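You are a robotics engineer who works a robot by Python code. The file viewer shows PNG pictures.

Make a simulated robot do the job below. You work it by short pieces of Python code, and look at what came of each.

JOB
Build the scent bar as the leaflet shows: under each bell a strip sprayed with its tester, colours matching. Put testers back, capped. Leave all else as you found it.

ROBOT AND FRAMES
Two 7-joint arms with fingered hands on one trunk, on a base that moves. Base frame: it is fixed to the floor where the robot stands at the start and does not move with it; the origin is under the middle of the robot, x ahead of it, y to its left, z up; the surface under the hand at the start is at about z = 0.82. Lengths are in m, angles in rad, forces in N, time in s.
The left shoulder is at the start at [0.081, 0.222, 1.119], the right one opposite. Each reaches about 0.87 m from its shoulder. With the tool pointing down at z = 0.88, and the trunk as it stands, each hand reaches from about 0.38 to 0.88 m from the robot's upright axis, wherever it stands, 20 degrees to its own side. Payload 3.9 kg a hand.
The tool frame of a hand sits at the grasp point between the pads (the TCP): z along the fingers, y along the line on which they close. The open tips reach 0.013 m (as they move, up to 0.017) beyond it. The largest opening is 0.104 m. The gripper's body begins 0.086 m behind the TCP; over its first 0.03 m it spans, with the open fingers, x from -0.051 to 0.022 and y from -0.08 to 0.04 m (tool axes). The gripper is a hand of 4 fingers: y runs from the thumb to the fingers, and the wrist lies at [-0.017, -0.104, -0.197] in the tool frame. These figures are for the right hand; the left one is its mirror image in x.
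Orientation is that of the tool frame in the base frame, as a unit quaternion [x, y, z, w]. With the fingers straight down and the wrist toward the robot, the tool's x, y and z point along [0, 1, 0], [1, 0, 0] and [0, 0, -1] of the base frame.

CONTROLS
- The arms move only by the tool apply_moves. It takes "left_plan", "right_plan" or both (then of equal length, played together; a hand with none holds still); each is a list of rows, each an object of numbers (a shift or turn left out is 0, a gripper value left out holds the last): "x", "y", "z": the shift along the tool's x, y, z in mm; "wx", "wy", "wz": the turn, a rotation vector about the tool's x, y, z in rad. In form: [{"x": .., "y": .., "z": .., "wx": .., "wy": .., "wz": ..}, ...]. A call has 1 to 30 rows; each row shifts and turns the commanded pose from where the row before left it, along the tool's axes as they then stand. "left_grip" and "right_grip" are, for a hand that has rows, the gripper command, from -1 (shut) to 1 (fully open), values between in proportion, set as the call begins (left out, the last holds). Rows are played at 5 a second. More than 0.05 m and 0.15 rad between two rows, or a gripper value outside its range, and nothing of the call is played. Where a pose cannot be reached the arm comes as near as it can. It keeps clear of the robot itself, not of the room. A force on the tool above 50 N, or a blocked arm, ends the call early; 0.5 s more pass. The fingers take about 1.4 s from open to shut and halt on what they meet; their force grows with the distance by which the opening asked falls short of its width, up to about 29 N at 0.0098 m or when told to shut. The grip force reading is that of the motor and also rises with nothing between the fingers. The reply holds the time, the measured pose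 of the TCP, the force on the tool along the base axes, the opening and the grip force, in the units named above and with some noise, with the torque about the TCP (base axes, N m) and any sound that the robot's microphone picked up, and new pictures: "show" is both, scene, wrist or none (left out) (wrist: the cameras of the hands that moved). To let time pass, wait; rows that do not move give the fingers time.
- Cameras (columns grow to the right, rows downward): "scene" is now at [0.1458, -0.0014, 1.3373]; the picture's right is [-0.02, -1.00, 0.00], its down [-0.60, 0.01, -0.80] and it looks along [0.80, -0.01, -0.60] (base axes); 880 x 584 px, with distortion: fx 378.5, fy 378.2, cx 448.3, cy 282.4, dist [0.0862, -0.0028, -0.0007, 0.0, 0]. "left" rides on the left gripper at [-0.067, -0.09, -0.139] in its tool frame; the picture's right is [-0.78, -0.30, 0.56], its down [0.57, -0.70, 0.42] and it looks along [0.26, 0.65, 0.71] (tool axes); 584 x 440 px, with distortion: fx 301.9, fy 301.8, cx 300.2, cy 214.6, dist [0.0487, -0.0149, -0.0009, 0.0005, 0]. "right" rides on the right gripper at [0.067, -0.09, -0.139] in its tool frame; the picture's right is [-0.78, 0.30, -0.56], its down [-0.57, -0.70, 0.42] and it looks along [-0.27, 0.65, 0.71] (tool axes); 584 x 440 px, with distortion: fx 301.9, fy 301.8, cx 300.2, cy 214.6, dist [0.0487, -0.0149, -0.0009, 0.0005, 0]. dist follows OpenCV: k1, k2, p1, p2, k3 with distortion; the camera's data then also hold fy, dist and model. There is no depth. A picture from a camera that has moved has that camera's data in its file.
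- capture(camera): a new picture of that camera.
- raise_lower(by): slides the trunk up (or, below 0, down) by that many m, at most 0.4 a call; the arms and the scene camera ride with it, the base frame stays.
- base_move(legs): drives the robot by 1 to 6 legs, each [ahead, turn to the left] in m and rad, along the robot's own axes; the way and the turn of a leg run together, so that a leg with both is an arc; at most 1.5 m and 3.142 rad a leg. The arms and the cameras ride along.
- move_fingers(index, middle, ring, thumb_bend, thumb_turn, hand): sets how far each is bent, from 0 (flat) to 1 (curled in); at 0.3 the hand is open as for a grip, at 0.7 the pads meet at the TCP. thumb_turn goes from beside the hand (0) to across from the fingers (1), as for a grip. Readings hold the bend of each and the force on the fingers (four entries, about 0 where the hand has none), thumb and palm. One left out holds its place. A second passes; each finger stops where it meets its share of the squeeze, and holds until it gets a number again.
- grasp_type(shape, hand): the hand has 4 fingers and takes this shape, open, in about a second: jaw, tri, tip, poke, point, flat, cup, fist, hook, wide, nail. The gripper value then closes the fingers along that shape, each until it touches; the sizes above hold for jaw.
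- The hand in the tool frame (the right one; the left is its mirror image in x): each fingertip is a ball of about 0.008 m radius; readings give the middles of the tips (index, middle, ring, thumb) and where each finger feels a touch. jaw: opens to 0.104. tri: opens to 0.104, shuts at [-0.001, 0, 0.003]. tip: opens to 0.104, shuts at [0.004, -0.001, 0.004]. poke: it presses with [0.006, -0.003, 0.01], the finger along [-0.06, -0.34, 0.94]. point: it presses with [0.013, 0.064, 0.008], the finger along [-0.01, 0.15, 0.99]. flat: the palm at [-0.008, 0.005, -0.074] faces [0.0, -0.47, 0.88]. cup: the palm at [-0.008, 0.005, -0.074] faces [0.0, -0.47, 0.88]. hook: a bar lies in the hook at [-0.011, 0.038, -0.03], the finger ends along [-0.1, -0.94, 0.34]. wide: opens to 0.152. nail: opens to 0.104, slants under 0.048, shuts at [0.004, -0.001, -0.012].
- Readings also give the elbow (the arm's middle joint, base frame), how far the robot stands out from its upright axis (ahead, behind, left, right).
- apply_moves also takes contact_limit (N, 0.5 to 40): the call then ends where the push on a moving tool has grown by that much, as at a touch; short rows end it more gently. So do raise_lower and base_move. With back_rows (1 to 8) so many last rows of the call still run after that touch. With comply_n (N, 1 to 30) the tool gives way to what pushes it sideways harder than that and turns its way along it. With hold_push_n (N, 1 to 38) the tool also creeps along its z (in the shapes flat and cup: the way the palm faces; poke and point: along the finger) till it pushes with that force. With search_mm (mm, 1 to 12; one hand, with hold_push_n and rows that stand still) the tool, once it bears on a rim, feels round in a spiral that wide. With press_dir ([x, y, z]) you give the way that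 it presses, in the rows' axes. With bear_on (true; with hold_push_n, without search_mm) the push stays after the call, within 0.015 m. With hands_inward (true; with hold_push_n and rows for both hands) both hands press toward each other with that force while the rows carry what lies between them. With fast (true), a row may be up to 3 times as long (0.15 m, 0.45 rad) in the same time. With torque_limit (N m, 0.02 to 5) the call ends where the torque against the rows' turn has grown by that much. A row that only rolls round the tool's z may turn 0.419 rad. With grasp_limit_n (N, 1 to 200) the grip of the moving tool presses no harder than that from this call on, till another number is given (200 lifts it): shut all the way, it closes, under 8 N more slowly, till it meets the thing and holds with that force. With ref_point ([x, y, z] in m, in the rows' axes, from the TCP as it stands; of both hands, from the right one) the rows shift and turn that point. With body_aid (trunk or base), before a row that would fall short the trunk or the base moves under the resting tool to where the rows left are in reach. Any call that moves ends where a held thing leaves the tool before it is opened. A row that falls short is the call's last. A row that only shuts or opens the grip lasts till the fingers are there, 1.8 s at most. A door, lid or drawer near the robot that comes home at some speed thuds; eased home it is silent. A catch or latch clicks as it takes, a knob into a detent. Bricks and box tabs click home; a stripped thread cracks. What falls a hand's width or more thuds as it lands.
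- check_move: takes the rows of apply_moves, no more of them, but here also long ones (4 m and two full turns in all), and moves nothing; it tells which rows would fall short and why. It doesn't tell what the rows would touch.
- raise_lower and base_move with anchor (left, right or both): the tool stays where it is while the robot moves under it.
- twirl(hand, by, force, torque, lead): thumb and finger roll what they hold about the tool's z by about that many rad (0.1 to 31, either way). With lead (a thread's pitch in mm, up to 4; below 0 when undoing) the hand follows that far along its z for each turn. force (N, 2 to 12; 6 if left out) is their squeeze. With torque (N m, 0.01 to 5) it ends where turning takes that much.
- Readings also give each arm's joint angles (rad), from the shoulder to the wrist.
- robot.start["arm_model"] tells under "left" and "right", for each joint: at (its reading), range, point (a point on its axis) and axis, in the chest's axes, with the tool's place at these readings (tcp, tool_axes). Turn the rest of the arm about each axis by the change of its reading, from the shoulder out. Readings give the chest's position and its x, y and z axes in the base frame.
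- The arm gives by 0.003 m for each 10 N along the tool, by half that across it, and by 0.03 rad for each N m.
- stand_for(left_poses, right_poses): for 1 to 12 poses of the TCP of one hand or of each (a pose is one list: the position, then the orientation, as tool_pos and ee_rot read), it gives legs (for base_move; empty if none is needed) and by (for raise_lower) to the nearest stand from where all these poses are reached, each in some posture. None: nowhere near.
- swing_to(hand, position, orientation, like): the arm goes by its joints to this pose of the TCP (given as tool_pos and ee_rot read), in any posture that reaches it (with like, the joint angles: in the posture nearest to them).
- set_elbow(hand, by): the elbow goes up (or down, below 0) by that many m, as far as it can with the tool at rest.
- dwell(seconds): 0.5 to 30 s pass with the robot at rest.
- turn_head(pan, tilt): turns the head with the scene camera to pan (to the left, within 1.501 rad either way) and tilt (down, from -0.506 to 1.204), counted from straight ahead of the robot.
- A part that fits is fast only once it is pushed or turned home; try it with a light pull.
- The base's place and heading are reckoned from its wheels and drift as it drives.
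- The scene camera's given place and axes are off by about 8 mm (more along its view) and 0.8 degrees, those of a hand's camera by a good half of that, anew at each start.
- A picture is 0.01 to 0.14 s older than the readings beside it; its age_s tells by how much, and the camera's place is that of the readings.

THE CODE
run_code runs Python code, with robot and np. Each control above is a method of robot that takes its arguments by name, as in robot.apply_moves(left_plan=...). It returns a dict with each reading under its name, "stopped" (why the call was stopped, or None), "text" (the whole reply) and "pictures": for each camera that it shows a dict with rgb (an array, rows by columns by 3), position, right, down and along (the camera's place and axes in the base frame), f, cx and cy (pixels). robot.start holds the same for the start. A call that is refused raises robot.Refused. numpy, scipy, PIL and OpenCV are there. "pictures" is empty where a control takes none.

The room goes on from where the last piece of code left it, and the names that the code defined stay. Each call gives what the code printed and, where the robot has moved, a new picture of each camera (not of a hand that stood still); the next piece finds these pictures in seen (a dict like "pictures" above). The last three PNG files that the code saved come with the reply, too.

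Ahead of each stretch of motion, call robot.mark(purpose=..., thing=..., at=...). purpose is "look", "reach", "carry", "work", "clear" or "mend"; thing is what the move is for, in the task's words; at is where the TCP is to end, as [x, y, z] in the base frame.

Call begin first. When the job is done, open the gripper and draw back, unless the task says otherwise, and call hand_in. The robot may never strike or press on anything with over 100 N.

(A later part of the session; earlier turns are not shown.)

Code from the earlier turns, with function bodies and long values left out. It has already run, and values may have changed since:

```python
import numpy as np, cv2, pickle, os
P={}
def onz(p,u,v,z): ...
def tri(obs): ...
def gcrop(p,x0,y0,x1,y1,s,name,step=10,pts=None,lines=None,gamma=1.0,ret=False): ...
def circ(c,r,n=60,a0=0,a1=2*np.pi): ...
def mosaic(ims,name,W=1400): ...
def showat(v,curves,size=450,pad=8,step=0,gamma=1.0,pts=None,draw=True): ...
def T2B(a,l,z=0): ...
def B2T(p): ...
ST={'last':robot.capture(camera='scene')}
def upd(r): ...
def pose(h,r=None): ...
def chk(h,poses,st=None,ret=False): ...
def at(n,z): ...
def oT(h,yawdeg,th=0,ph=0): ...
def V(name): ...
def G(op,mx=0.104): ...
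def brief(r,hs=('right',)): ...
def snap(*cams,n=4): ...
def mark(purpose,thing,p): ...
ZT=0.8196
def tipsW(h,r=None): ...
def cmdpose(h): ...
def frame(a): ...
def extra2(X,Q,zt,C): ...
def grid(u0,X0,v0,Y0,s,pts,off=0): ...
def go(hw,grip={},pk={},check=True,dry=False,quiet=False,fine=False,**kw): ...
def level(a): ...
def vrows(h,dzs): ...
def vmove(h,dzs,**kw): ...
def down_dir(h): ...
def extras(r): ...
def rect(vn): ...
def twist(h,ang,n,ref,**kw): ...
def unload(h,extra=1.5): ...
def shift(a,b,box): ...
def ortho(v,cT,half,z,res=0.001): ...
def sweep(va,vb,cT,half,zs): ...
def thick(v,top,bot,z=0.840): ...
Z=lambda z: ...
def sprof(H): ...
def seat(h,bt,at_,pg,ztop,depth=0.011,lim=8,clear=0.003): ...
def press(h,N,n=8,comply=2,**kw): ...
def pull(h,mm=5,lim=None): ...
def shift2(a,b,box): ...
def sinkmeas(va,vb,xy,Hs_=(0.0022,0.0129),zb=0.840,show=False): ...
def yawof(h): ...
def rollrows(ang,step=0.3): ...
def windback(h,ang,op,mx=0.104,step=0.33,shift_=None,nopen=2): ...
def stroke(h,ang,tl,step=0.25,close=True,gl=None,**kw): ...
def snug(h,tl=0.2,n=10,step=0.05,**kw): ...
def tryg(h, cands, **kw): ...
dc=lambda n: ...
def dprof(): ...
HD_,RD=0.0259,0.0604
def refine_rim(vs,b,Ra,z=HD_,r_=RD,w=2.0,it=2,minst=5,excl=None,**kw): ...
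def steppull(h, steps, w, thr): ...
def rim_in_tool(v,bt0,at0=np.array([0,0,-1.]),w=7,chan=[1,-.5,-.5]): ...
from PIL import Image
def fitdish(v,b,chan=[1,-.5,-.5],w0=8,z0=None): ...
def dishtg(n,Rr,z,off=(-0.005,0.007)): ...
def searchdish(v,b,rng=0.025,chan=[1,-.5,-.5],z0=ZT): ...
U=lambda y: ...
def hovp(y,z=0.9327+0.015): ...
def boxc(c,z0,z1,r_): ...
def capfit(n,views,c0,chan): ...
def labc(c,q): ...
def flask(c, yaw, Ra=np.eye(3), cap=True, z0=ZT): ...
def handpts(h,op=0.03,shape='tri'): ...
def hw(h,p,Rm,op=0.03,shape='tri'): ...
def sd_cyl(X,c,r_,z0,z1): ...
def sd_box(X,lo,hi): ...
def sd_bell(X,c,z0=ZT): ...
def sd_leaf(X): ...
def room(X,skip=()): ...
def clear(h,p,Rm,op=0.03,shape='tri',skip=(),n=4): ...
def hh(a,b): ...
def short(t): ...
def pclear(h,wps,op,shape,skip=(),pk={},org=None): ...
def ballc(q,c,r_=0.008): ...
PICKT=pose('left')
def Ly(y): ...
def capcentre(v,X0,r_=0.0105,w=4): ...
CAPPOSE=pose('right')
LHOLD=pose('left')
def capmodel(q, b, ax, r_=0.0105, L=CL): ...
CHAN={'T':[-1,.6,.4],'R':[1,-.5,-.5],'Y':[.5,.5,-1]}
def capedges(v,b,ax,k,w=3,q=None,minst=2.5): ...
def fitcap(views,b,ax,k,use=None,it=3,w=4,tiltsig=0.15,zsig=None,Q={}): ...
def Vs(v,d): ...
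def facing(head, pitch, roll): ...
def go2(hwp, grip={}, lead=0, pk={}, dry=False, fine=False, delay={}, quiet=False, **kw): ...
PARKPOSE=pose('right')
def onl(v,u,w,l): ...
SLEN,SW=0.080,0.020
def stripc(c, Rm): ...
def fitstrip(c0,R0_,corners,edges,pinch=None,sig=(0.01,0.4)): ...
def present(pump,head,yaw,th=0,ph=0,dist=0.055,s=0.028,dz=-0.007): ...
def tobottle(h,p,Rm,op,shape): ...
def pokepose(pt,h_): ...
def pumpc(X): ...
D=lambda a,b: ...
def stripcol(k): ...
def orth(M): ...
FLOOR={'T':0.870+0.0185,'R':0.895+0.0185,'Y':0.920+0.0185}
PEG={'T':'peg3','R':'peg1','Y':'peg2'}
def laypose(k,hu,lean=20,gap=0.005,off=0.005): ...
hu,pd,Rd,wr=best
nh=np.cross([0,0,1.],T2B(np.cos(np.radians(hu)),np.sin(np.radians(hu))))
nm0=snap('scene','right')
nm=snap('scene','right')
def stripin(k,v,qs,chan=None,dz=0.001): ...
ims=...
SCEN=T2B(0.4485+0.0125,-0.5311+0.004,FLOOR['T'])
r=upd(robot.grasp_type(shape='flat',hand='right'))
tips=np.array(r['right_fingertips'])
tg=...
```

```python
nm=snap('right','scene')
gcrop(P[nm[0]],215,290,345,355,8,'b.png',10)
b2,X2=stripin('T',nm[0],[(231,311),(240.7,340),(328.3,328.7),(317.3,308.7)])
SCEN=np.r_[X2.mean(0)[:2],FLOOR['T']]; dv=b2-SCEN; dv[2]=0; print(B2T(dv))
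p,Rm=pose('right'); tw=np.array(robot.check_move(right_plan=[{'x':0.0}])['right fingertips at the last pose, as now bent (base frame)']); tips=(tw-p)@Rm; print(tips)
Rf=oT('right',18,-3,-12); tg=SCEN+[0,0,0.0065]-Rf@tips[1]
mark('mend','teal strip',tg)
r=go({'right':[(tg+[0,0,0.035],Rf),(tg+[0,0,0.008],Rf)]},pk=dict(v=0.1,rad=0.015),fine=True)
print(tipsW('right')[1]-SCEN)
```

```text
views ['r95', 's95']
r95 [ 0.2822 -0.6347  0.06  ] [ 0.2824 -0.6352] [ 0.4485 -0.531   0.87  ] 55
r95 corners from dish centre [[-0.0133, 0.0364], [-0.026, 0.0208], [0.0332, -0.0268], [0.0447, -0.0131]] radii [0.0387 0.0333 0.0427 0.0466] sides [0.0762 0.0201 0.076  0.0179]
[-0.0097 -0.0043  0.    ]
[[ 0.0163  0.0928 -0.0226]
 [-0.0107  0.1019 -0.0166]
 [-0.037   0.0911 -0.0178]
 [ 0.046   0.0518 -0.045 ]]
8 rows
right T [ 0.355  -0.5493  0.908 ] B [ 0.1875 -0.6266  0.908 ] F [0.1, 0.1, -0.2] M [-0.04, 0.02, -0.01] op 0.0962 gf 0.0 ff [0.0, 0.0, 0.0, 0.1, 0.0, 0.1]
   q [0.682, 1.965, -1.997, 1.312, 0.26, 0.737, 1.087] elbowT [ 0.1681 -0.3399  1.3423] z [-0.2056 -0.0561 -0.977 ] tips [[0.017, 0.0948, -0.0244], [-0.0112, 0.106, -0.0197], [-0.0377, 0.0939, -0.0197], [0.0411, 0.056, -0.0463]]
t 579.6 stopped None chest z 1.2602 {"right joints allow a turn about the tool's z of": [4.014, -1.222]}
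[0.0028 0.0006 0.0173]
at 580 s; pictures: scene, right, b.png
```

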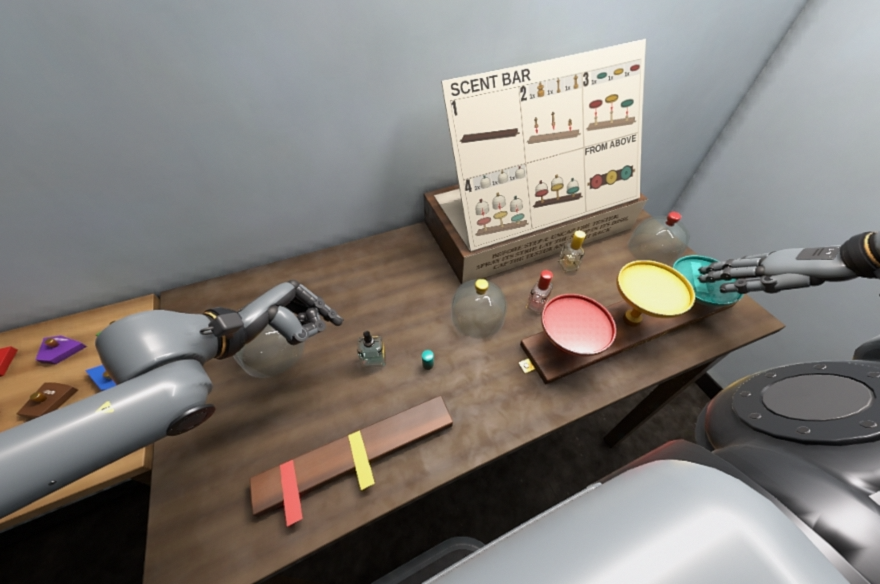

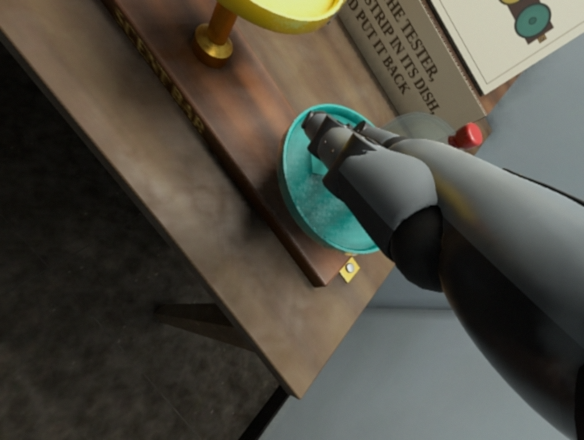

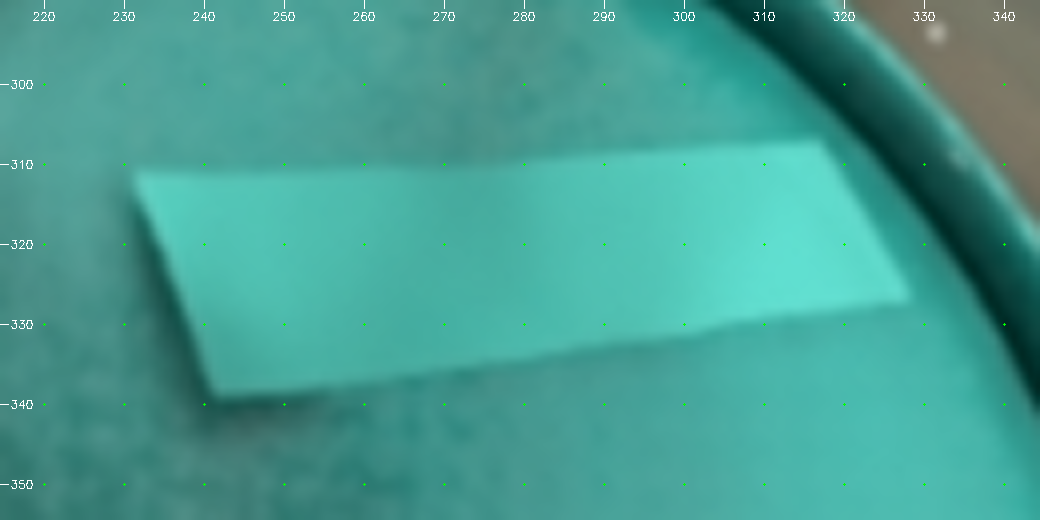

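```python
p,Rm=pose('right')
rows=[dict(zip('xyz',map(float,Rm.T@np.array(d)))) for d in [(-1.2,-0.3,-4),(-1.2,-0.3,-3),(0,0,-2),(0,0,-1.5),(0,0,-1.5),(0,0,-1),(0,0,-1),(0,0,-1)]]
r=upd(robot.apply_moves(right_plan=rows,contact_limit=1.5)); print(r['right_finger forces'],tipsW('right')[1]-SCEN,r['stopped'],r.get('right_touch'))
f=r['right_finger forces'][1]
dv=T2B(-10.8,-4.0,0)
rows=[dict(zip('xyz',map(float,Rm.T@np.array(d)))) for d in ([(0,0,-0.8)] if f<0.6 else [])+[dv/4]*4]
r=upd(robot.apply_moves(right_plan=rows)); print(r['right_finger forces'],tipsW('right')[1]-SCEN,r['right_ft_force'])
p,Rm=pose('right')
mark('clear','teal strip',p+T2B(0.05,0.01,0.09))
r=go({'right':[(p+[0,0,0.03],Rm),(p+T2B(0.05,0.01,0.09),oT('right',20,8,10))]},pk=dict(v=0.14,rad=0.015),fine=True)
nm=snap('right','scene')
mosaic([showat(v,[at('peg3',0.87)+circ([0,0,HD_],RD,90)],700,pad=15,step=10) for v in nm],'a.png',1500)
```

```text
[0.0, 0.0, 0.0, 0.1, 0.1, 0.0] [ 0.0014 -0.0003  0.0072] stopped in row 7 (right hand): the force on the tool changed by as much as was asked; the commanded pose now lies on the row's line, as far along as the tool got None
[0.1, 0.1, 0.0, 0.1, 0.0, 0.0] [-0.0097 -0.0007  0.0077] [0.7, 0.3, 2.9]
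6 rows
right T [ 0.3941 -0.5442  0.9862] B [ 0.2265 -0.6326  0.9862] F [0.6, 0.6, 0.1] M [-0.01, 0.02, -0.03] op 0.0962 gf 0.0 ff [0.0, 0.0, 0.0, 0.0, 0.1, 0.0]
   q [0.635, 1.899, -2.005, 1.072, 0.576, 1.258, 1.051] elbowT [ 0.1757 -0.3434  1.3304] z [ 0.159   0.1481 -0.9761] tips [[0.017, 0.0948, -0.0244], [-0.0112, 0.1052, -0.0193], [-0.0377, 0.0939, -0.0197], [0.0411, 0.056, -0.0463]]
t 584.3 stopped None chest z 1.2602 {"right joints allow a turn about the tool's z of": [1.92, -0.524]}
views ['r96', 's96']
at 584 s; pictures: scene, right, a.png
```

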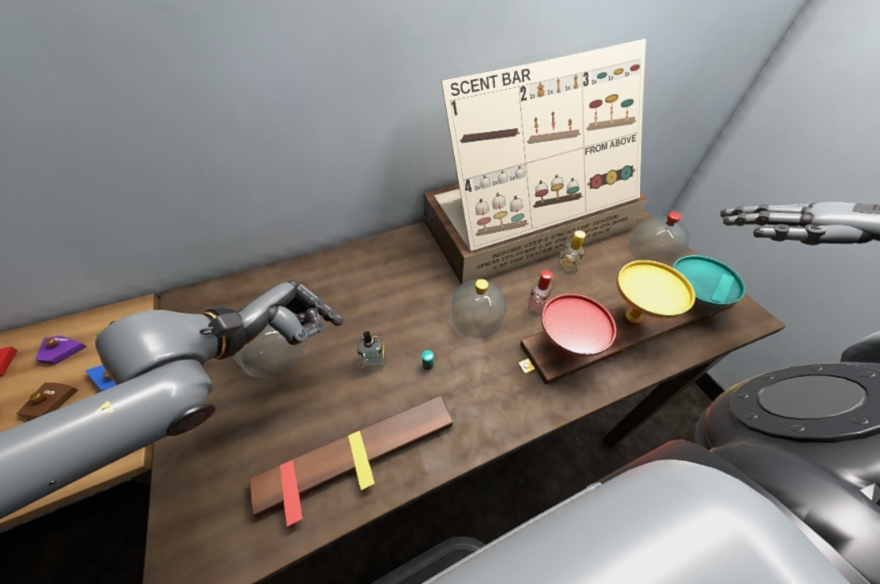

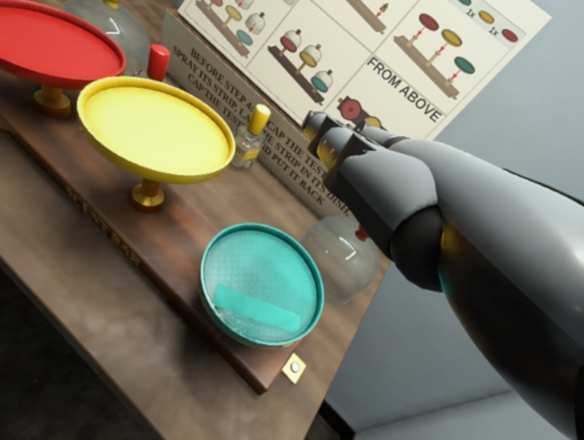

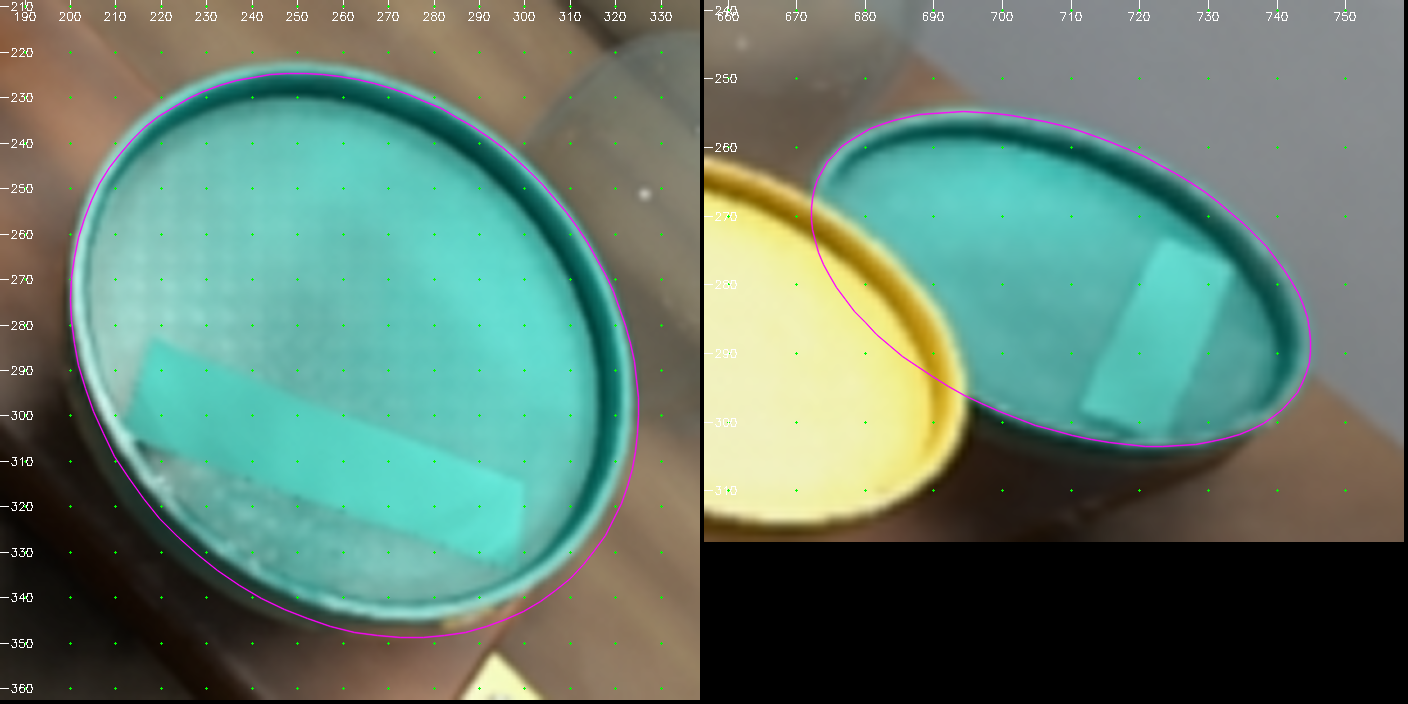

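```python
def stripin(k,v,qs,dz=0.001):
    z0=FLOOR[k]-0.0185
    b=searchdish(v,at(PEG[k],z0),0.007,CHAN[k],z0); b,e=fitdish(v,b,w0=1.5,chan=CHAN[k],z0=z0)
    X=np.array([onz(V(v),*q,FLOOR[k]+dz) for q in qs]); D=np.array([B2T(x-b)[:2] for x in X])
    print(v,'corners from dish centre',D.round(4).tolist(),'radii',np.linalg.norm(D,axis=1).round(4),'sides',np.linalg.norm(D-np.roll(D,1,0),axis=1).round(4),'centre',D.mean(0)); return b,X,D
b,X,D=stripin('T','r96',[(218.3,282.5),(211.7,303.5),(299,334),(300,315)])
b_,X_,D_=stripin('T','s96',[(711.3,298),(723.7,302.7),(733.3,277.7),(723.3,273)])
```

```text
r96 [ 0.2847 -0.6336  0.0602] [ 0.2848 -0.6336] [ 0.4504 -0.5289  0.87  ] 75
r96 corners from dish centre [[-0.0362, 0.0251], [-0.053, 0.0154], [-0.0156, -0.0543], [-0.0007, -0.0453]] radii [0.044  0.0552 0.0565 0.0453] sides [0.0788 0.0194 0.0791 0.0174] centre [-0.0264 -0.0148]
s96 [ 0.2815 -0.6328  0.0586] [ 0.2829 -0.6338] [ 0.4486 -0.5296  0.87  ] 119
s96 corners from dish centre [[-0.0365, 0.0234], [-0.0528, 0.0122], [-0.0158, -0.0525], [0.0002, -0.0455]] radii [0.0433 0.0542 0.0548 0.0455] sides [0.078  0.0198 0.0745 0.0174] centre [-0.0262 -0.0156]
at 584 s; pictures: none, as the robot has not moved
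```

```python
tips=np.array(ST['last']['right_fingertips'])
DC=at('peg3',FLOOR['T']); SCEN=DC+T2B(-0.0263,-0.015)
Rf=oT('right',30,-2,-20); tg=SCEN+[0,0,0.0075]-Rf@tips[1]
print(((tg+tips@Rf.T)[:,2]-FLOOR['T']).round(4))
mark('mend','teal strip',tg)
r=go({'right':[(tg+[0,0,0.035],Rf),(tg+[0,0,0.005],Rf)]},pk=dict(v=0.1,rad=0.015))
print(tipsW('right')[1]-SCEN)
r=upd(robot.apply_moves(right_plan=vrows('right',[-1.5,-1.5,-1,-0.7,-0.7,-0.7,-0.7,-0.7]),contact_limit=1.0)); print(r['right_ft_force'],r['right_finger forces'],tipsW('right')[1]-SCEN,r['stopped'],r.get('right_touch'))
nm=snap('right','scene')
mosaic([showat(v,[at('peg3',0.87)+circ([0,0,HD_],RD,90)],700,pad=15,step=10,draw=False) for v in nm],'a.png',1500)
```

```text
[0.0149 0.0075 0.0126 0.048 ]
7 rows
right T [ 0.3251 -0.5907  0.9186] B [ 0.1472 -0.658   0.9186] F [0.5, -0.4, -0.3] M [-0.01, -0.02, 0.0] op 0.0962 gf 0.0 ff [0.1, 0.0, 0.0, 0.0, 0.1, 0.0]
   q [0.614, 1.876, -1.962, 1.042, 0.079, 0.942, 1.068] elbowT [ 0.1803 -0.345   1.3263] z [-0.3269 -0.1141 -0.9381] tips [[0.017, 0.0948, -0.0244], [-0.0112, 0.1052, -0.0193], [-0.0377, 0.0939, -0.0197], [0.0411, 0.056, -0.0463]]
t 586.1 stopped None chest z 1.2602 {"right joints allow a turn about the tool's z of": [4.189, -0.698]}
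[-0.0007 -0.0013  0.0123]
[-0.2, -0.5, 0.5] [0.0, 0.0, 0.1, 0.0, 0.0, 0.0] [ 0.001  -0.0014  0.0073] stopped in row 7 (right hand): the force on the tool changed by as much as was asked; the commanded pose now lies on the row's line, as far along as the tool got None
views ['r97', 's97']
at 588 s; pictures: scene, right, a.png
```

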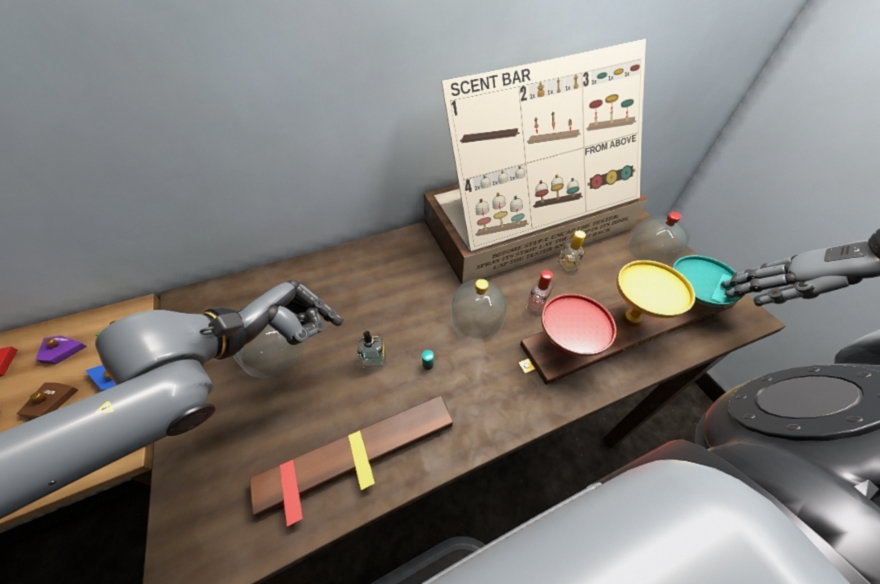

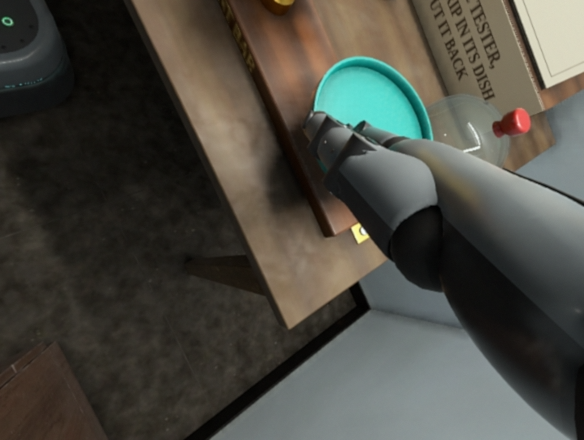

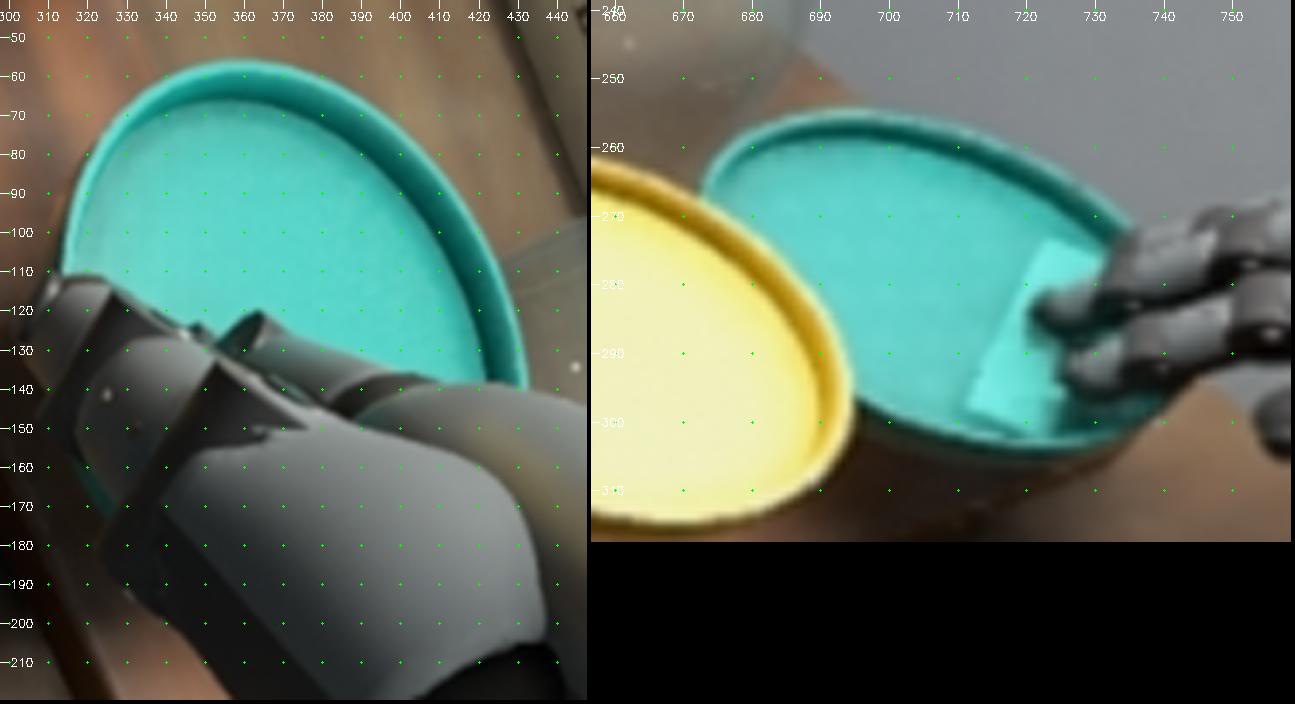

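```python
import inspect
brief(ST['last'],['right','left'])
vs=snap('scene','right')
p=V(vs[0]); Image.fromarray(p['rgb']).resize((1320,876)).save('a.png')
c=at('peg3',FLOOR['T'])
im=[showat(v,[circ(c,0.066)],size=640,pad=8,step=10,draw=False) for v in vs]
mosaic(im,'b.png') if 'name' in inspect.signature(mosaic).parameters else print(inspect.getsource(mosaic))
print(tipsW('right'), [B2T(t-c) for t in tipsW('right')])
```

```text
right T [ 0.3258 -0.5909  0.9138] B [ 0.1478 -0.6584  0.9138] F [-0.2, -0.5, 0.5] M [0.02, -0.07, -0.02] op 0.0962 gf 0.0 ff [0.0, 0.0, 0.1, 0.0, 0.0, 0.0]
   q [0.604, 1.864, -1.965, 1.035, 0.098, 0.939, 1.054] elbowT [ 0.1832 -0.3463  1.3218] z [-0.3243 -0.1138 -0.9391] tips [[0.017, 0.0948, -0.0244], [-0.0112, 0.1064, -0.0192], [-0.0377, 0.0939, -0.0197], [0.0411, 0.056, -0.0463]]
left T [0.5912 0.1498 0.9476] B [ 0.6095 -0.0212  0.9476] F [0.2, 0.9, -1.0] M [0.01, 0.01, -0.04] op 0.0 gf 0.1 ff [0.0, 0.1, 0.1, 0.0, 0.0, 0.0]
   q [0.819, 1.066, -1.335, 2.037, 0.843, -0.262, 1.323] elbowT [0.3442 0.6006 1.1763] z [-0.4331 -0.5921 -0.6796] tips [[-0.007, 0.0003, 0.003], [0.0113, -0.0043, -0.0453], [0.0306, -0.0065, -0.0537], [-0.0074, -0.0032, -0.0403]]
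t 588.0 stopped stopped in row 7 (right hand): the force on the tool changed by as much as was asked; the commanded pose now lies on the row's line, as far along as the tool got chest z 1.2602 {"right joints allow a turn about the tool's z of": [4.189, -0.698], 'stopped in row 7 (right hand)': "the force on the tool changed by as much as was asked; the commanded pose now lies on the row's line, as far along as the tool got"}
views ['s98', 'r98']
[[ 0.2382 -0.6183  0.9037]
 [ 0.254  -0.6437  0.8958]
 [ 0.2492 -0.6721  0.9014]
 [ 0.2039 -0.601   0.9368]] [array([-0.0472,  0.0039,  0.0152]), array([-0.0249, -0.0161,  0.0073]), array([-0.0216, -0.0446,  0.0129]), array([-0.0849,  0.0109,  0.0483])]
at 588 s; pictures: a.png, b.png
```

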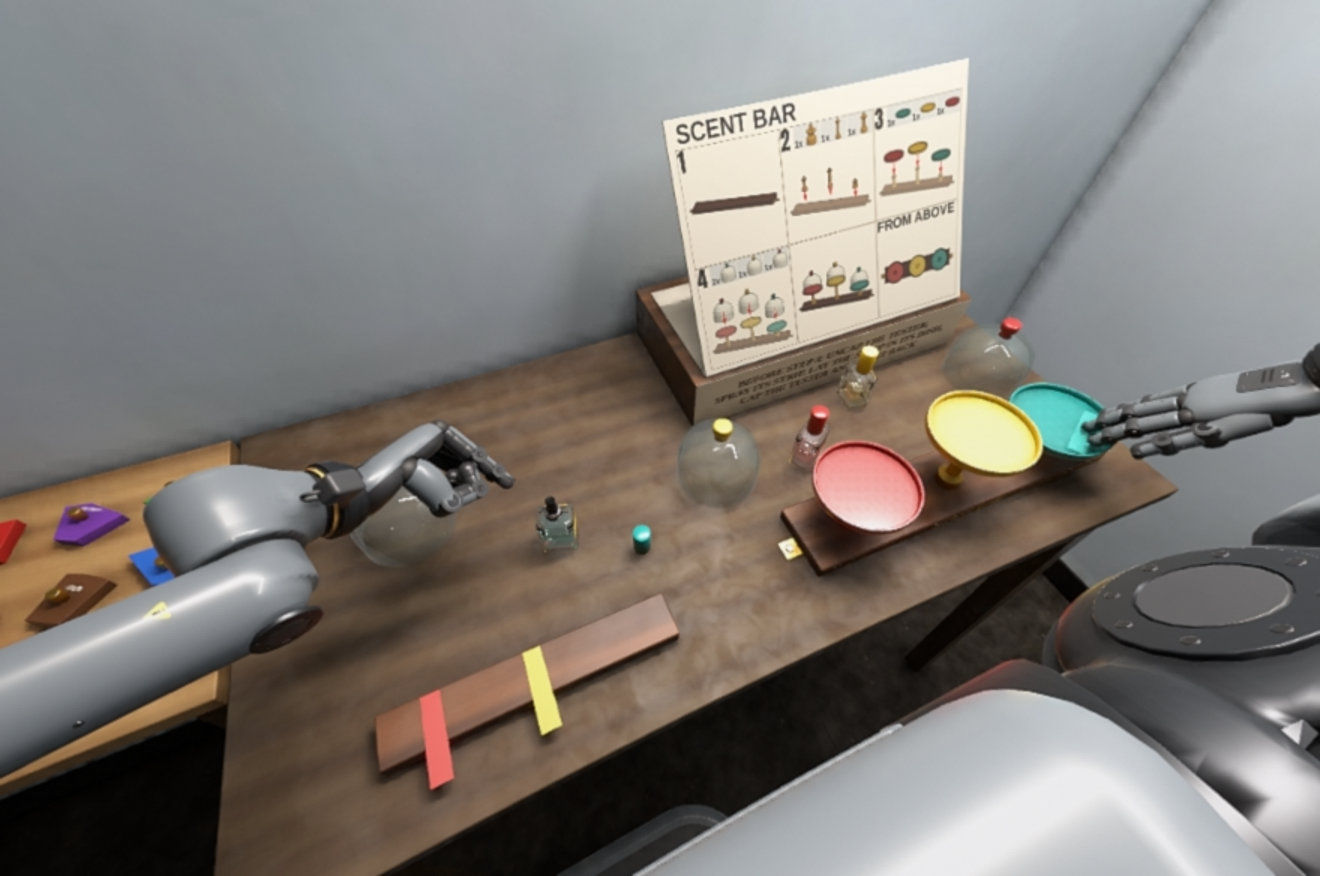

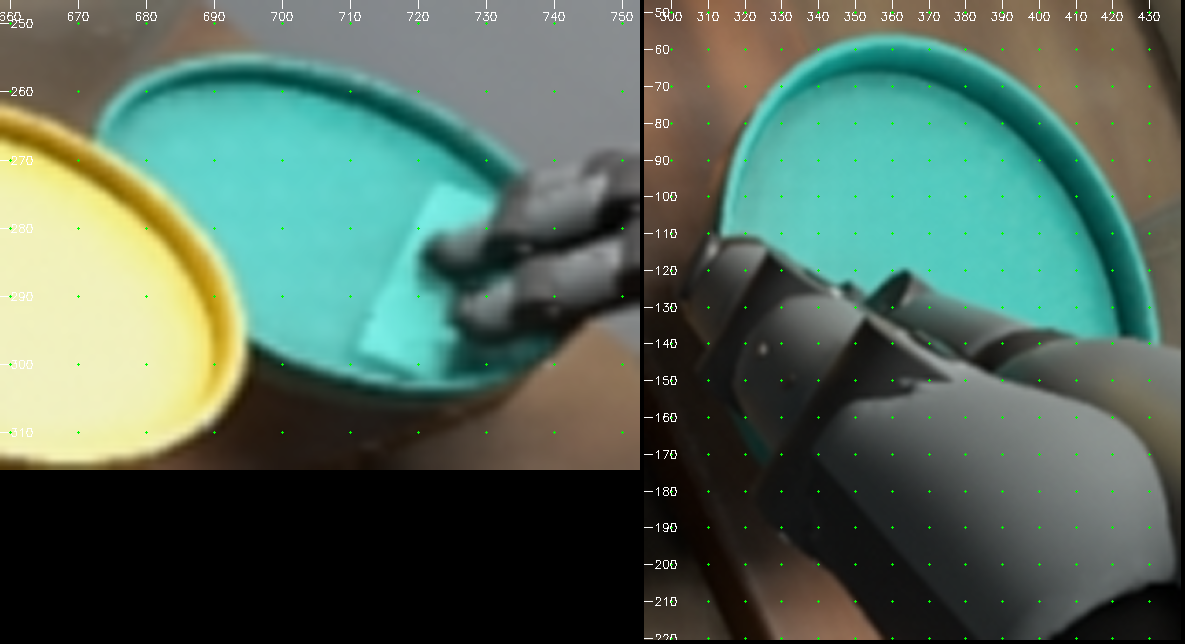

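```python
p0,R0_=pose('right')
dT=np.array([0.0263,0.015,0]); dB=T2B(*dT) if len(inspect.signature(T2B).parameters)>1 else T2B(dT)
dB=np.array(dB); dB[2]=0; print(dB)
ud=dB/np.linalg.norm(dB)
mark('mend','teal strip',p0+dB)
rows=[dict(zip('xyz',map(float,R0_.T@(ud*s)))) for s in [0,1.5,2.5,3,3,2]]
r=upd(robot.apply_moves(right_plan=rows,hold_push_n=1,press_dir=down_dir('right'))); brief(r); extras(r)
vs=snap('scene')
c=at('peg3',FLOOR['T'])
mosaic([showat(v,[circ(c,0.066)],size=640,pad=8,step=10,draw=False) for v in ['s98',vs[0]]],'b.png')
print([B2T(t-c) for t in tipsW('right')])
```

```text
[0.0294 0.0071 0.    ]
right T [ 0.335  -0.5847  0.9135] B [ 0.1584 -0.655   0.9135] F [-0.2, -0.1, 0.6] M [0.0, -0.1, 0.0] op 0.0962 gf 0.1 ff [0.0, 0.1, 0.0, 0.0, 0.0, 0.1]
   q [0.621, 1.866, -1.948, 1.052, 0.061, 0.922, 1.087] elbowT [ 0.1855 -0.3471  1.3234] z [-0.3226 -0.1155 -0.9395] tips [[0.017, 0.0948, -0.0244], [-0.0111, 0.1063, -0.0203], [-0.0378, 0.093, -0.0189], [0.0411, 0.056, -0.0463]]
t 589.7 stopped None chest z 1.2602 {"right joints allow a turn about the tool's z of": [4.189, -0.698]}
[]
views ['s99']
[array([-0.0381,  0.0103,  0.015 ]), array([-0.0156, -0.0093,  0.0082]), array([-0.0133, -0.0388,  0.0123]), array([-0.0759,  0.0173,  0.048 ])]
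at 590 s; pictures: scene, right, b.png
```

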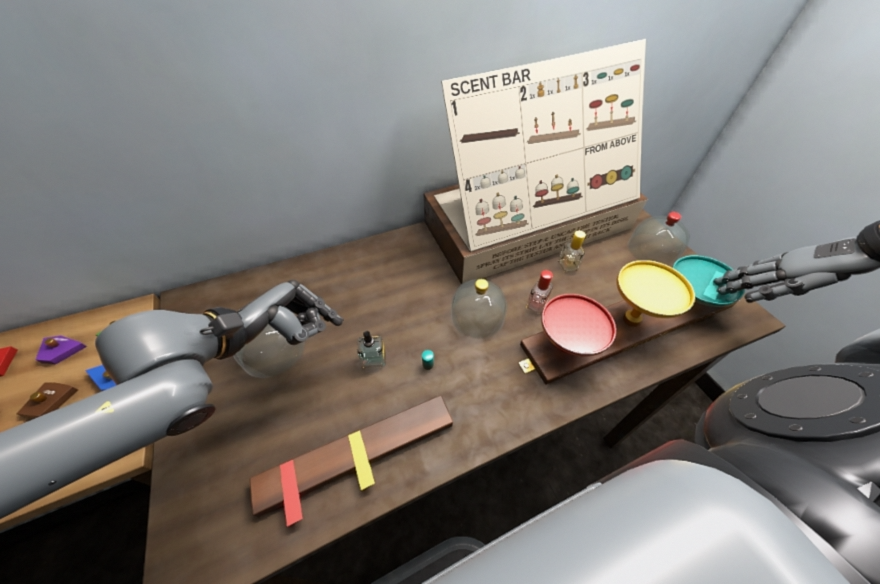

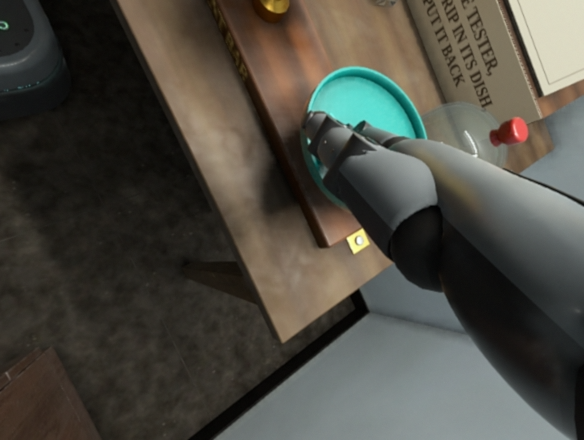

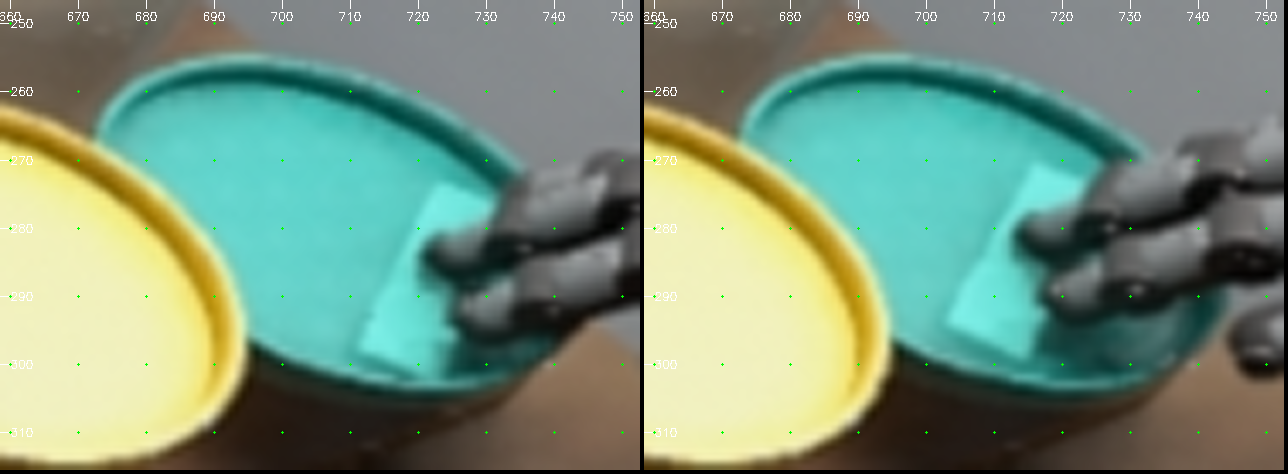

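```python
p0,R0_=pose('right')
rows=[dict(zip('xyz',map(float,R0_.T@(ud*s)))) for s in [2,3,3.5,3.5,3,2,1]]
r=upd(robot.apply_moves(right_plan=rows,hold_push_n=1,press_dir=down_dir('right'))); brief(r); extras(r)
vs=snap('scene')
c=at('peg3',FLOOR['T'])
mosaic([showat(v,[circ(c,0.066)],size=900,pad=8,step=10,draw=False) for v in [vs[0]]],'b.png')
print([B2T(t-c) for t in tipsW('right')])
```

```text
right T [ 0.3521 -0.576   0.914 ] B [ 0.1773 -0.6514  0.914 ] F [0.2, 0.1, 2.1] M [0.0, -0.23, 0.03] op 0.0962 gf 0.0 ff [0.0, 0.2, 0.1, 0.0, 0.0, 0.0]
   q [0.646, 1.868, -1.923, 1.072, 0.009, 0.904, 1.138] elbowT [ 0.1875 -0.3438  1.3229] z [-0.3226 -0.1155 -0.9395] tips [[0.017, 0.0948, -0.0244], [-0.0112, 0.1065, -0.0179], [-0.0378, 0.0944, -0.0195], [0.0411, 0.056, -0.0463]]
t 591.6 stopped None chest z 1.2602 {"right joints allow a turn about the tool's z of": [3.84, -0.698]}
[]
views ['s100']
[array([-0.021 ,  0.019 ,  0.0155]), array([ 0.0011, -0.001 ,  0.0064]), array([ 0.0052, -0.0293,  0.0129]), array([-0.0588,  0.026 ,  0.0485])]
at 592 s; pictures: scene, right, b.png
```

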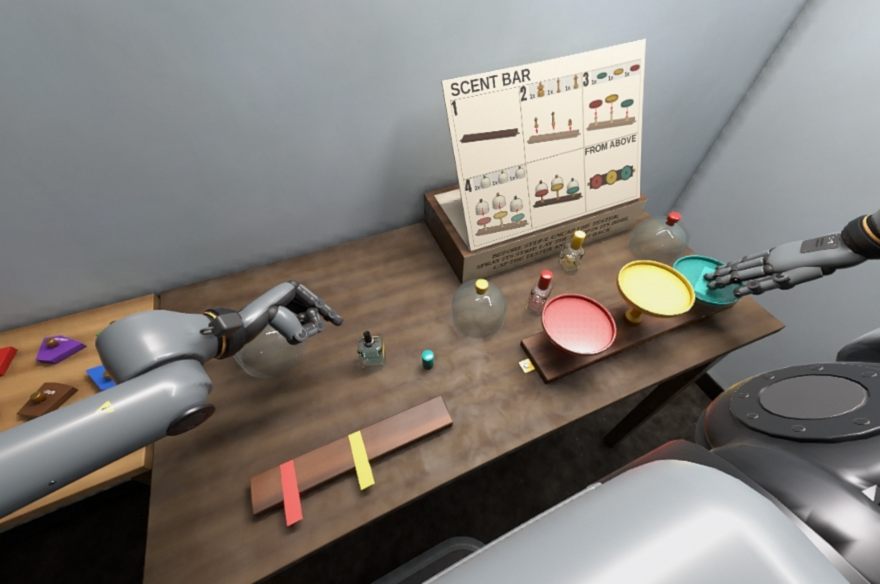

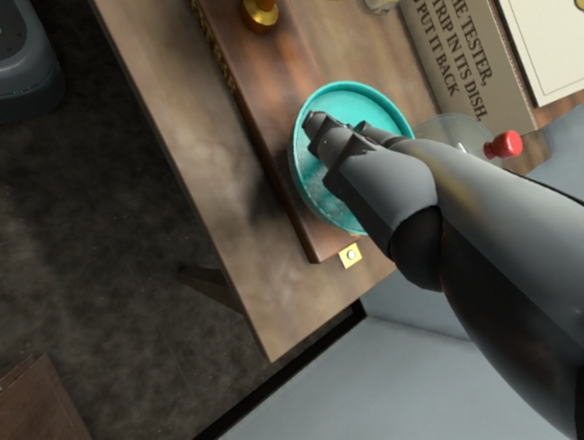

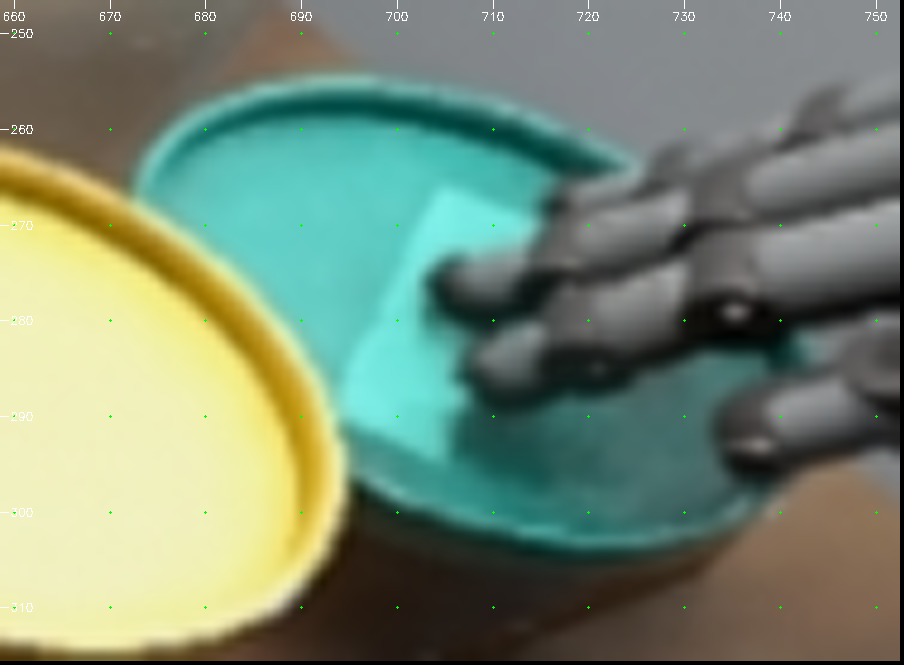

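```python
b,X,D=stripin('T','s100',[(704.5,265.5),(716.5,269.5),(705,294.5),(693.7,289.5)])
mark('clear','teal strip',pose('right')[0]+[0,0,0.02])
r=vmove('right',[0.5,0.7,0.8,1,1.5,2.5,5,8])
vs=snap('scene')
mosaic([showat(v,[circ(c,0.066)],size=900,pad=8,step=10,draw=False) for v in [vs[0]]],'b.png')
print([B2T(t-c) for t in tipsW('right')])
```

```text
s100 [ 0.2812 -0.6333  0.0587] [ 0.2803 -0.6318] [ 0.4456 -0.5284  0.87  ] 124
s100 corners from dish centre [[0.0315, -0.0306], [0.0148, -0.0428], [-0.0231, 0.0257], [-0.0063, 0.0351]] radii [0.0439 0.0453 0.0346 0.0356] sides [0.0758 0.0207 0.0783 0.0192] centre [ 0.0042 -0.0031]
right T [ 0.351  -0.5758  0.934 ] B [ 0.1763 -0.6509  0.934 ] F [-0.1, -0.2, -0.3] M [0.0, 0.02, 0.0] op 0.0962 gf 0.0 ff [0.0, 0.0, 0.1, 0.0, 0.0, 0.1]
   q [0.667, 1.916, -1.899, 1.094, -0.059, 0.925, 1.183] elbowT [ 0.1811 -0.3417  1.33  ] z [-0.3275 -0.1191 -0.9373] tips [[0.017, 0.0948, -0.0244], [-0.0116, 0.1063, -0.0198], [-0.0378, 0.0944, -0.0195], [0.0411, 0.056, -0.0463]]
t 593.7 stopped None chest z 1.2602 {"right joints allow a turn about the tool's z of": [3.84, -0.698]}
views ['s101']
[array([-0.0222,  0.0193,  0.0349]), array([ 0.0004, -0.0008,  0.0276]), array([ 0.004 , -0.029 ,  0.0324]), array([-0.0599,  0.0264,  0.068 ])]
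at 594 s; pictures: scene, right, b.png
```

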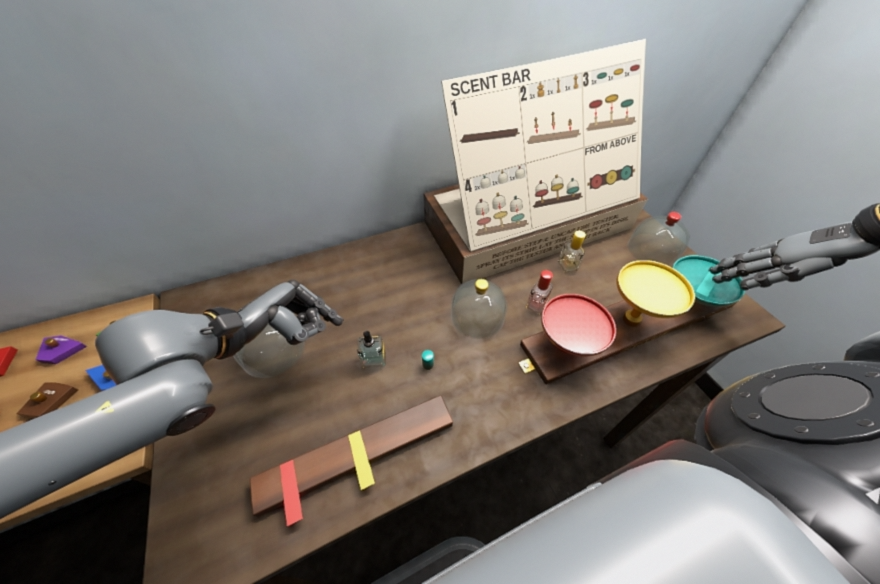

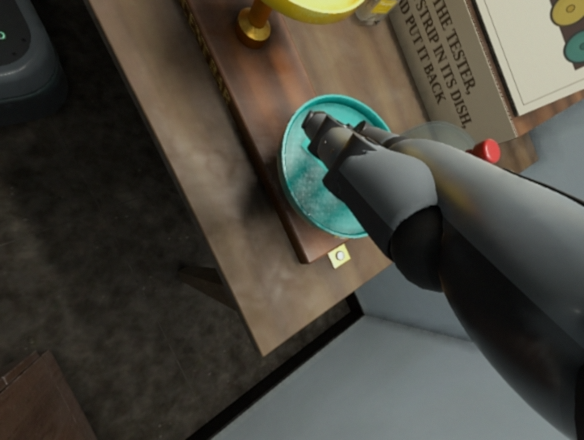

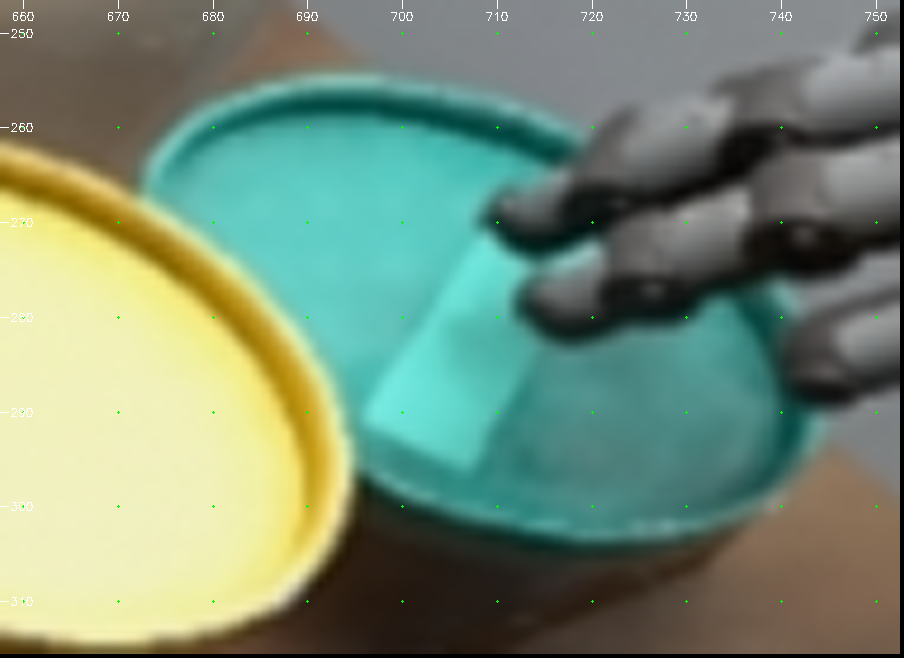

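```python
b,X,D=stripin('T','s101',[(708.5,271),(713.5,285.3),(707,296),(695.8,290.8)])
print(SLEN,SW)
u=(D[0]-D[3]); u/=np.linalg.norm(u); n_=np.array([u[1],-u[0]])
nearc=(D[2]+D[3])/2; cen=nearc+u*SLEN/2
cs=[cen+u*SLEN/2*i+n_*SW/2*j for i in(1,-1) for j in (1,-1)]
print(np.degrees(np.arctan2(u[1],u[0])),cen,np.linalg.norm(cs,axis=1))
mosaic([showat('s101',[circ(c,0.066)],size=640,pad=8,step=10,draw=False),showat(seen['right'],[circ(c,0.066)],size=640,pad=8,step=10,draw=False)],'b.png')
```

```text
s101 [ 0.2813 -0.6333  0.0587] [ 0.2828 -0.6343] [ 0.4487 -0.5301  0.87  ] 120
s101 corners from dish centre [[0.0146, -0.0244], [-0.0158, -0.0042], [-0.0303, 0.0269], [-0.0133, 0.0356]] radii [0.0285 0.0163 0.0405 0.038 ] sides [0.0662 0.0365 0.0343 0.0191] centre [-0.0112  0.0085]
0.08 0.02
-65.0938391710809 [-0.0049 -0.005 ] [0.0456 0.0426 0.041  0.0377]
at 594 s; pictures: b.png
```

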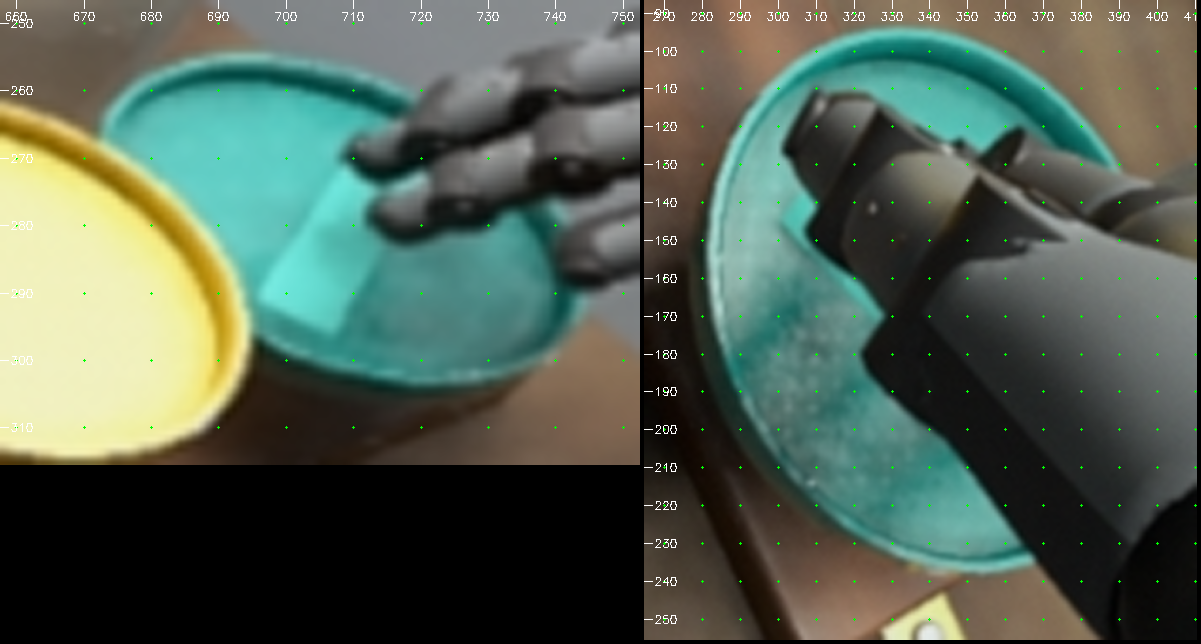

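```python
for n in ['LHOLD','PARKPOSE','CAPPOSE','PICKT','PUMP','dL','BOT','OBJ','SC_t','SR_t','TH']:
    v=globals().get(n); print(n,v)
print(B2T(LHOLD[0]),B2T(PARKPOSE[0]),B2T(CAPPOSE[0]),B2T(PICKT[0]))
```

```text
LHOLD (array([ 0.5823, -0.0556,  0.8523]), array([[ 0.4016,  0.8076, -0.4318],
       [ 0.5497, -0.5897, -0.5917],
       [-0.7325,  0.0003, -0.6808]]))
PARKPOSE (array([ 0.5078, -0.1321,  0.8437]), array([[-0.0618,  0.9979, -0.0181],
       [ 0.9637,  0.0644,  0.259 ],
       [ 0.2596, -0.0015, -0.9657]]))
CAPPOSE (array([ 0.5792, -0.0583,  0.9083]), array([[ 0.8034,  0.5556,  0.214 ],
       [ 0.5373, -0.8314,  0.1416],
       [ 0.2566,  0.0012, -0.9665]]))
PICKT (array([0.8888, 0.0495, 0.8519]), array([[-0.6721,  0.1633,  0.7222],
       [ 0.1108,  0.9866, -0.12  ],
       [-0.7321, -0.0006, -0.6812]]))
PUMP [ 0.58   -0.0577  0.9133]
dL [-0.0024 -0.0009  0.    ]
BOT {'R': {'c': array([ 0.4721, -0.3889]), 'yaw': -149.4}, 'Y': {'c': array([ 0.5   , -0.5248]), 'yaw': -98.5}, 'T': {'c': array([0.8903, 0.0478]), 'yaw': 97.0}}
OBJ {'tall': array([0.5599, 0.0054]), 'med': array([ 0.7155, -0.0298]), 'short': array([ 0.6723, -0.0941]), 'dishT': array([ 0.5521, -0.1166]), 'dishY': array([ 0.7158, -0.2274]), 'dishR': array([ 0.6959, -0.0731]), 'bellT': array([0.7171, 0.0706]), 'bellY': array([ 0.529 , -0.2756]), 'bellR': array([ 0.4079, -0.7162]), 'botT': array([0.8936, 0.0478]), 'botR': array([ 0.4719, -0.3899]), 'botY': array([ 0.5006, -0.5262]), 'peg1': array([ 0.3674, -0.3472]), 'peg2': array([ 0.325 , -0.4911]), 'peg3': array([ 0.2824, -0.6352])}
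SC_t [-0.0174  0.0051  0.0083]
SR_t [[-0.802   0.0446  0.5957]
 [ 0.5752 -0.2114  0.7902]
 [ 0.1612  0.9764  0.1439]]
TH [ 0.001  -0.0205  0.0032]
[0.5747 0.1092 0.8523] [0.5245 0.015  0.8437] [0.5724 0.1058 0.9083] [0.8396 0.2957 0.8519]
at 594 s; pictures: none, as the robot has not moved
```

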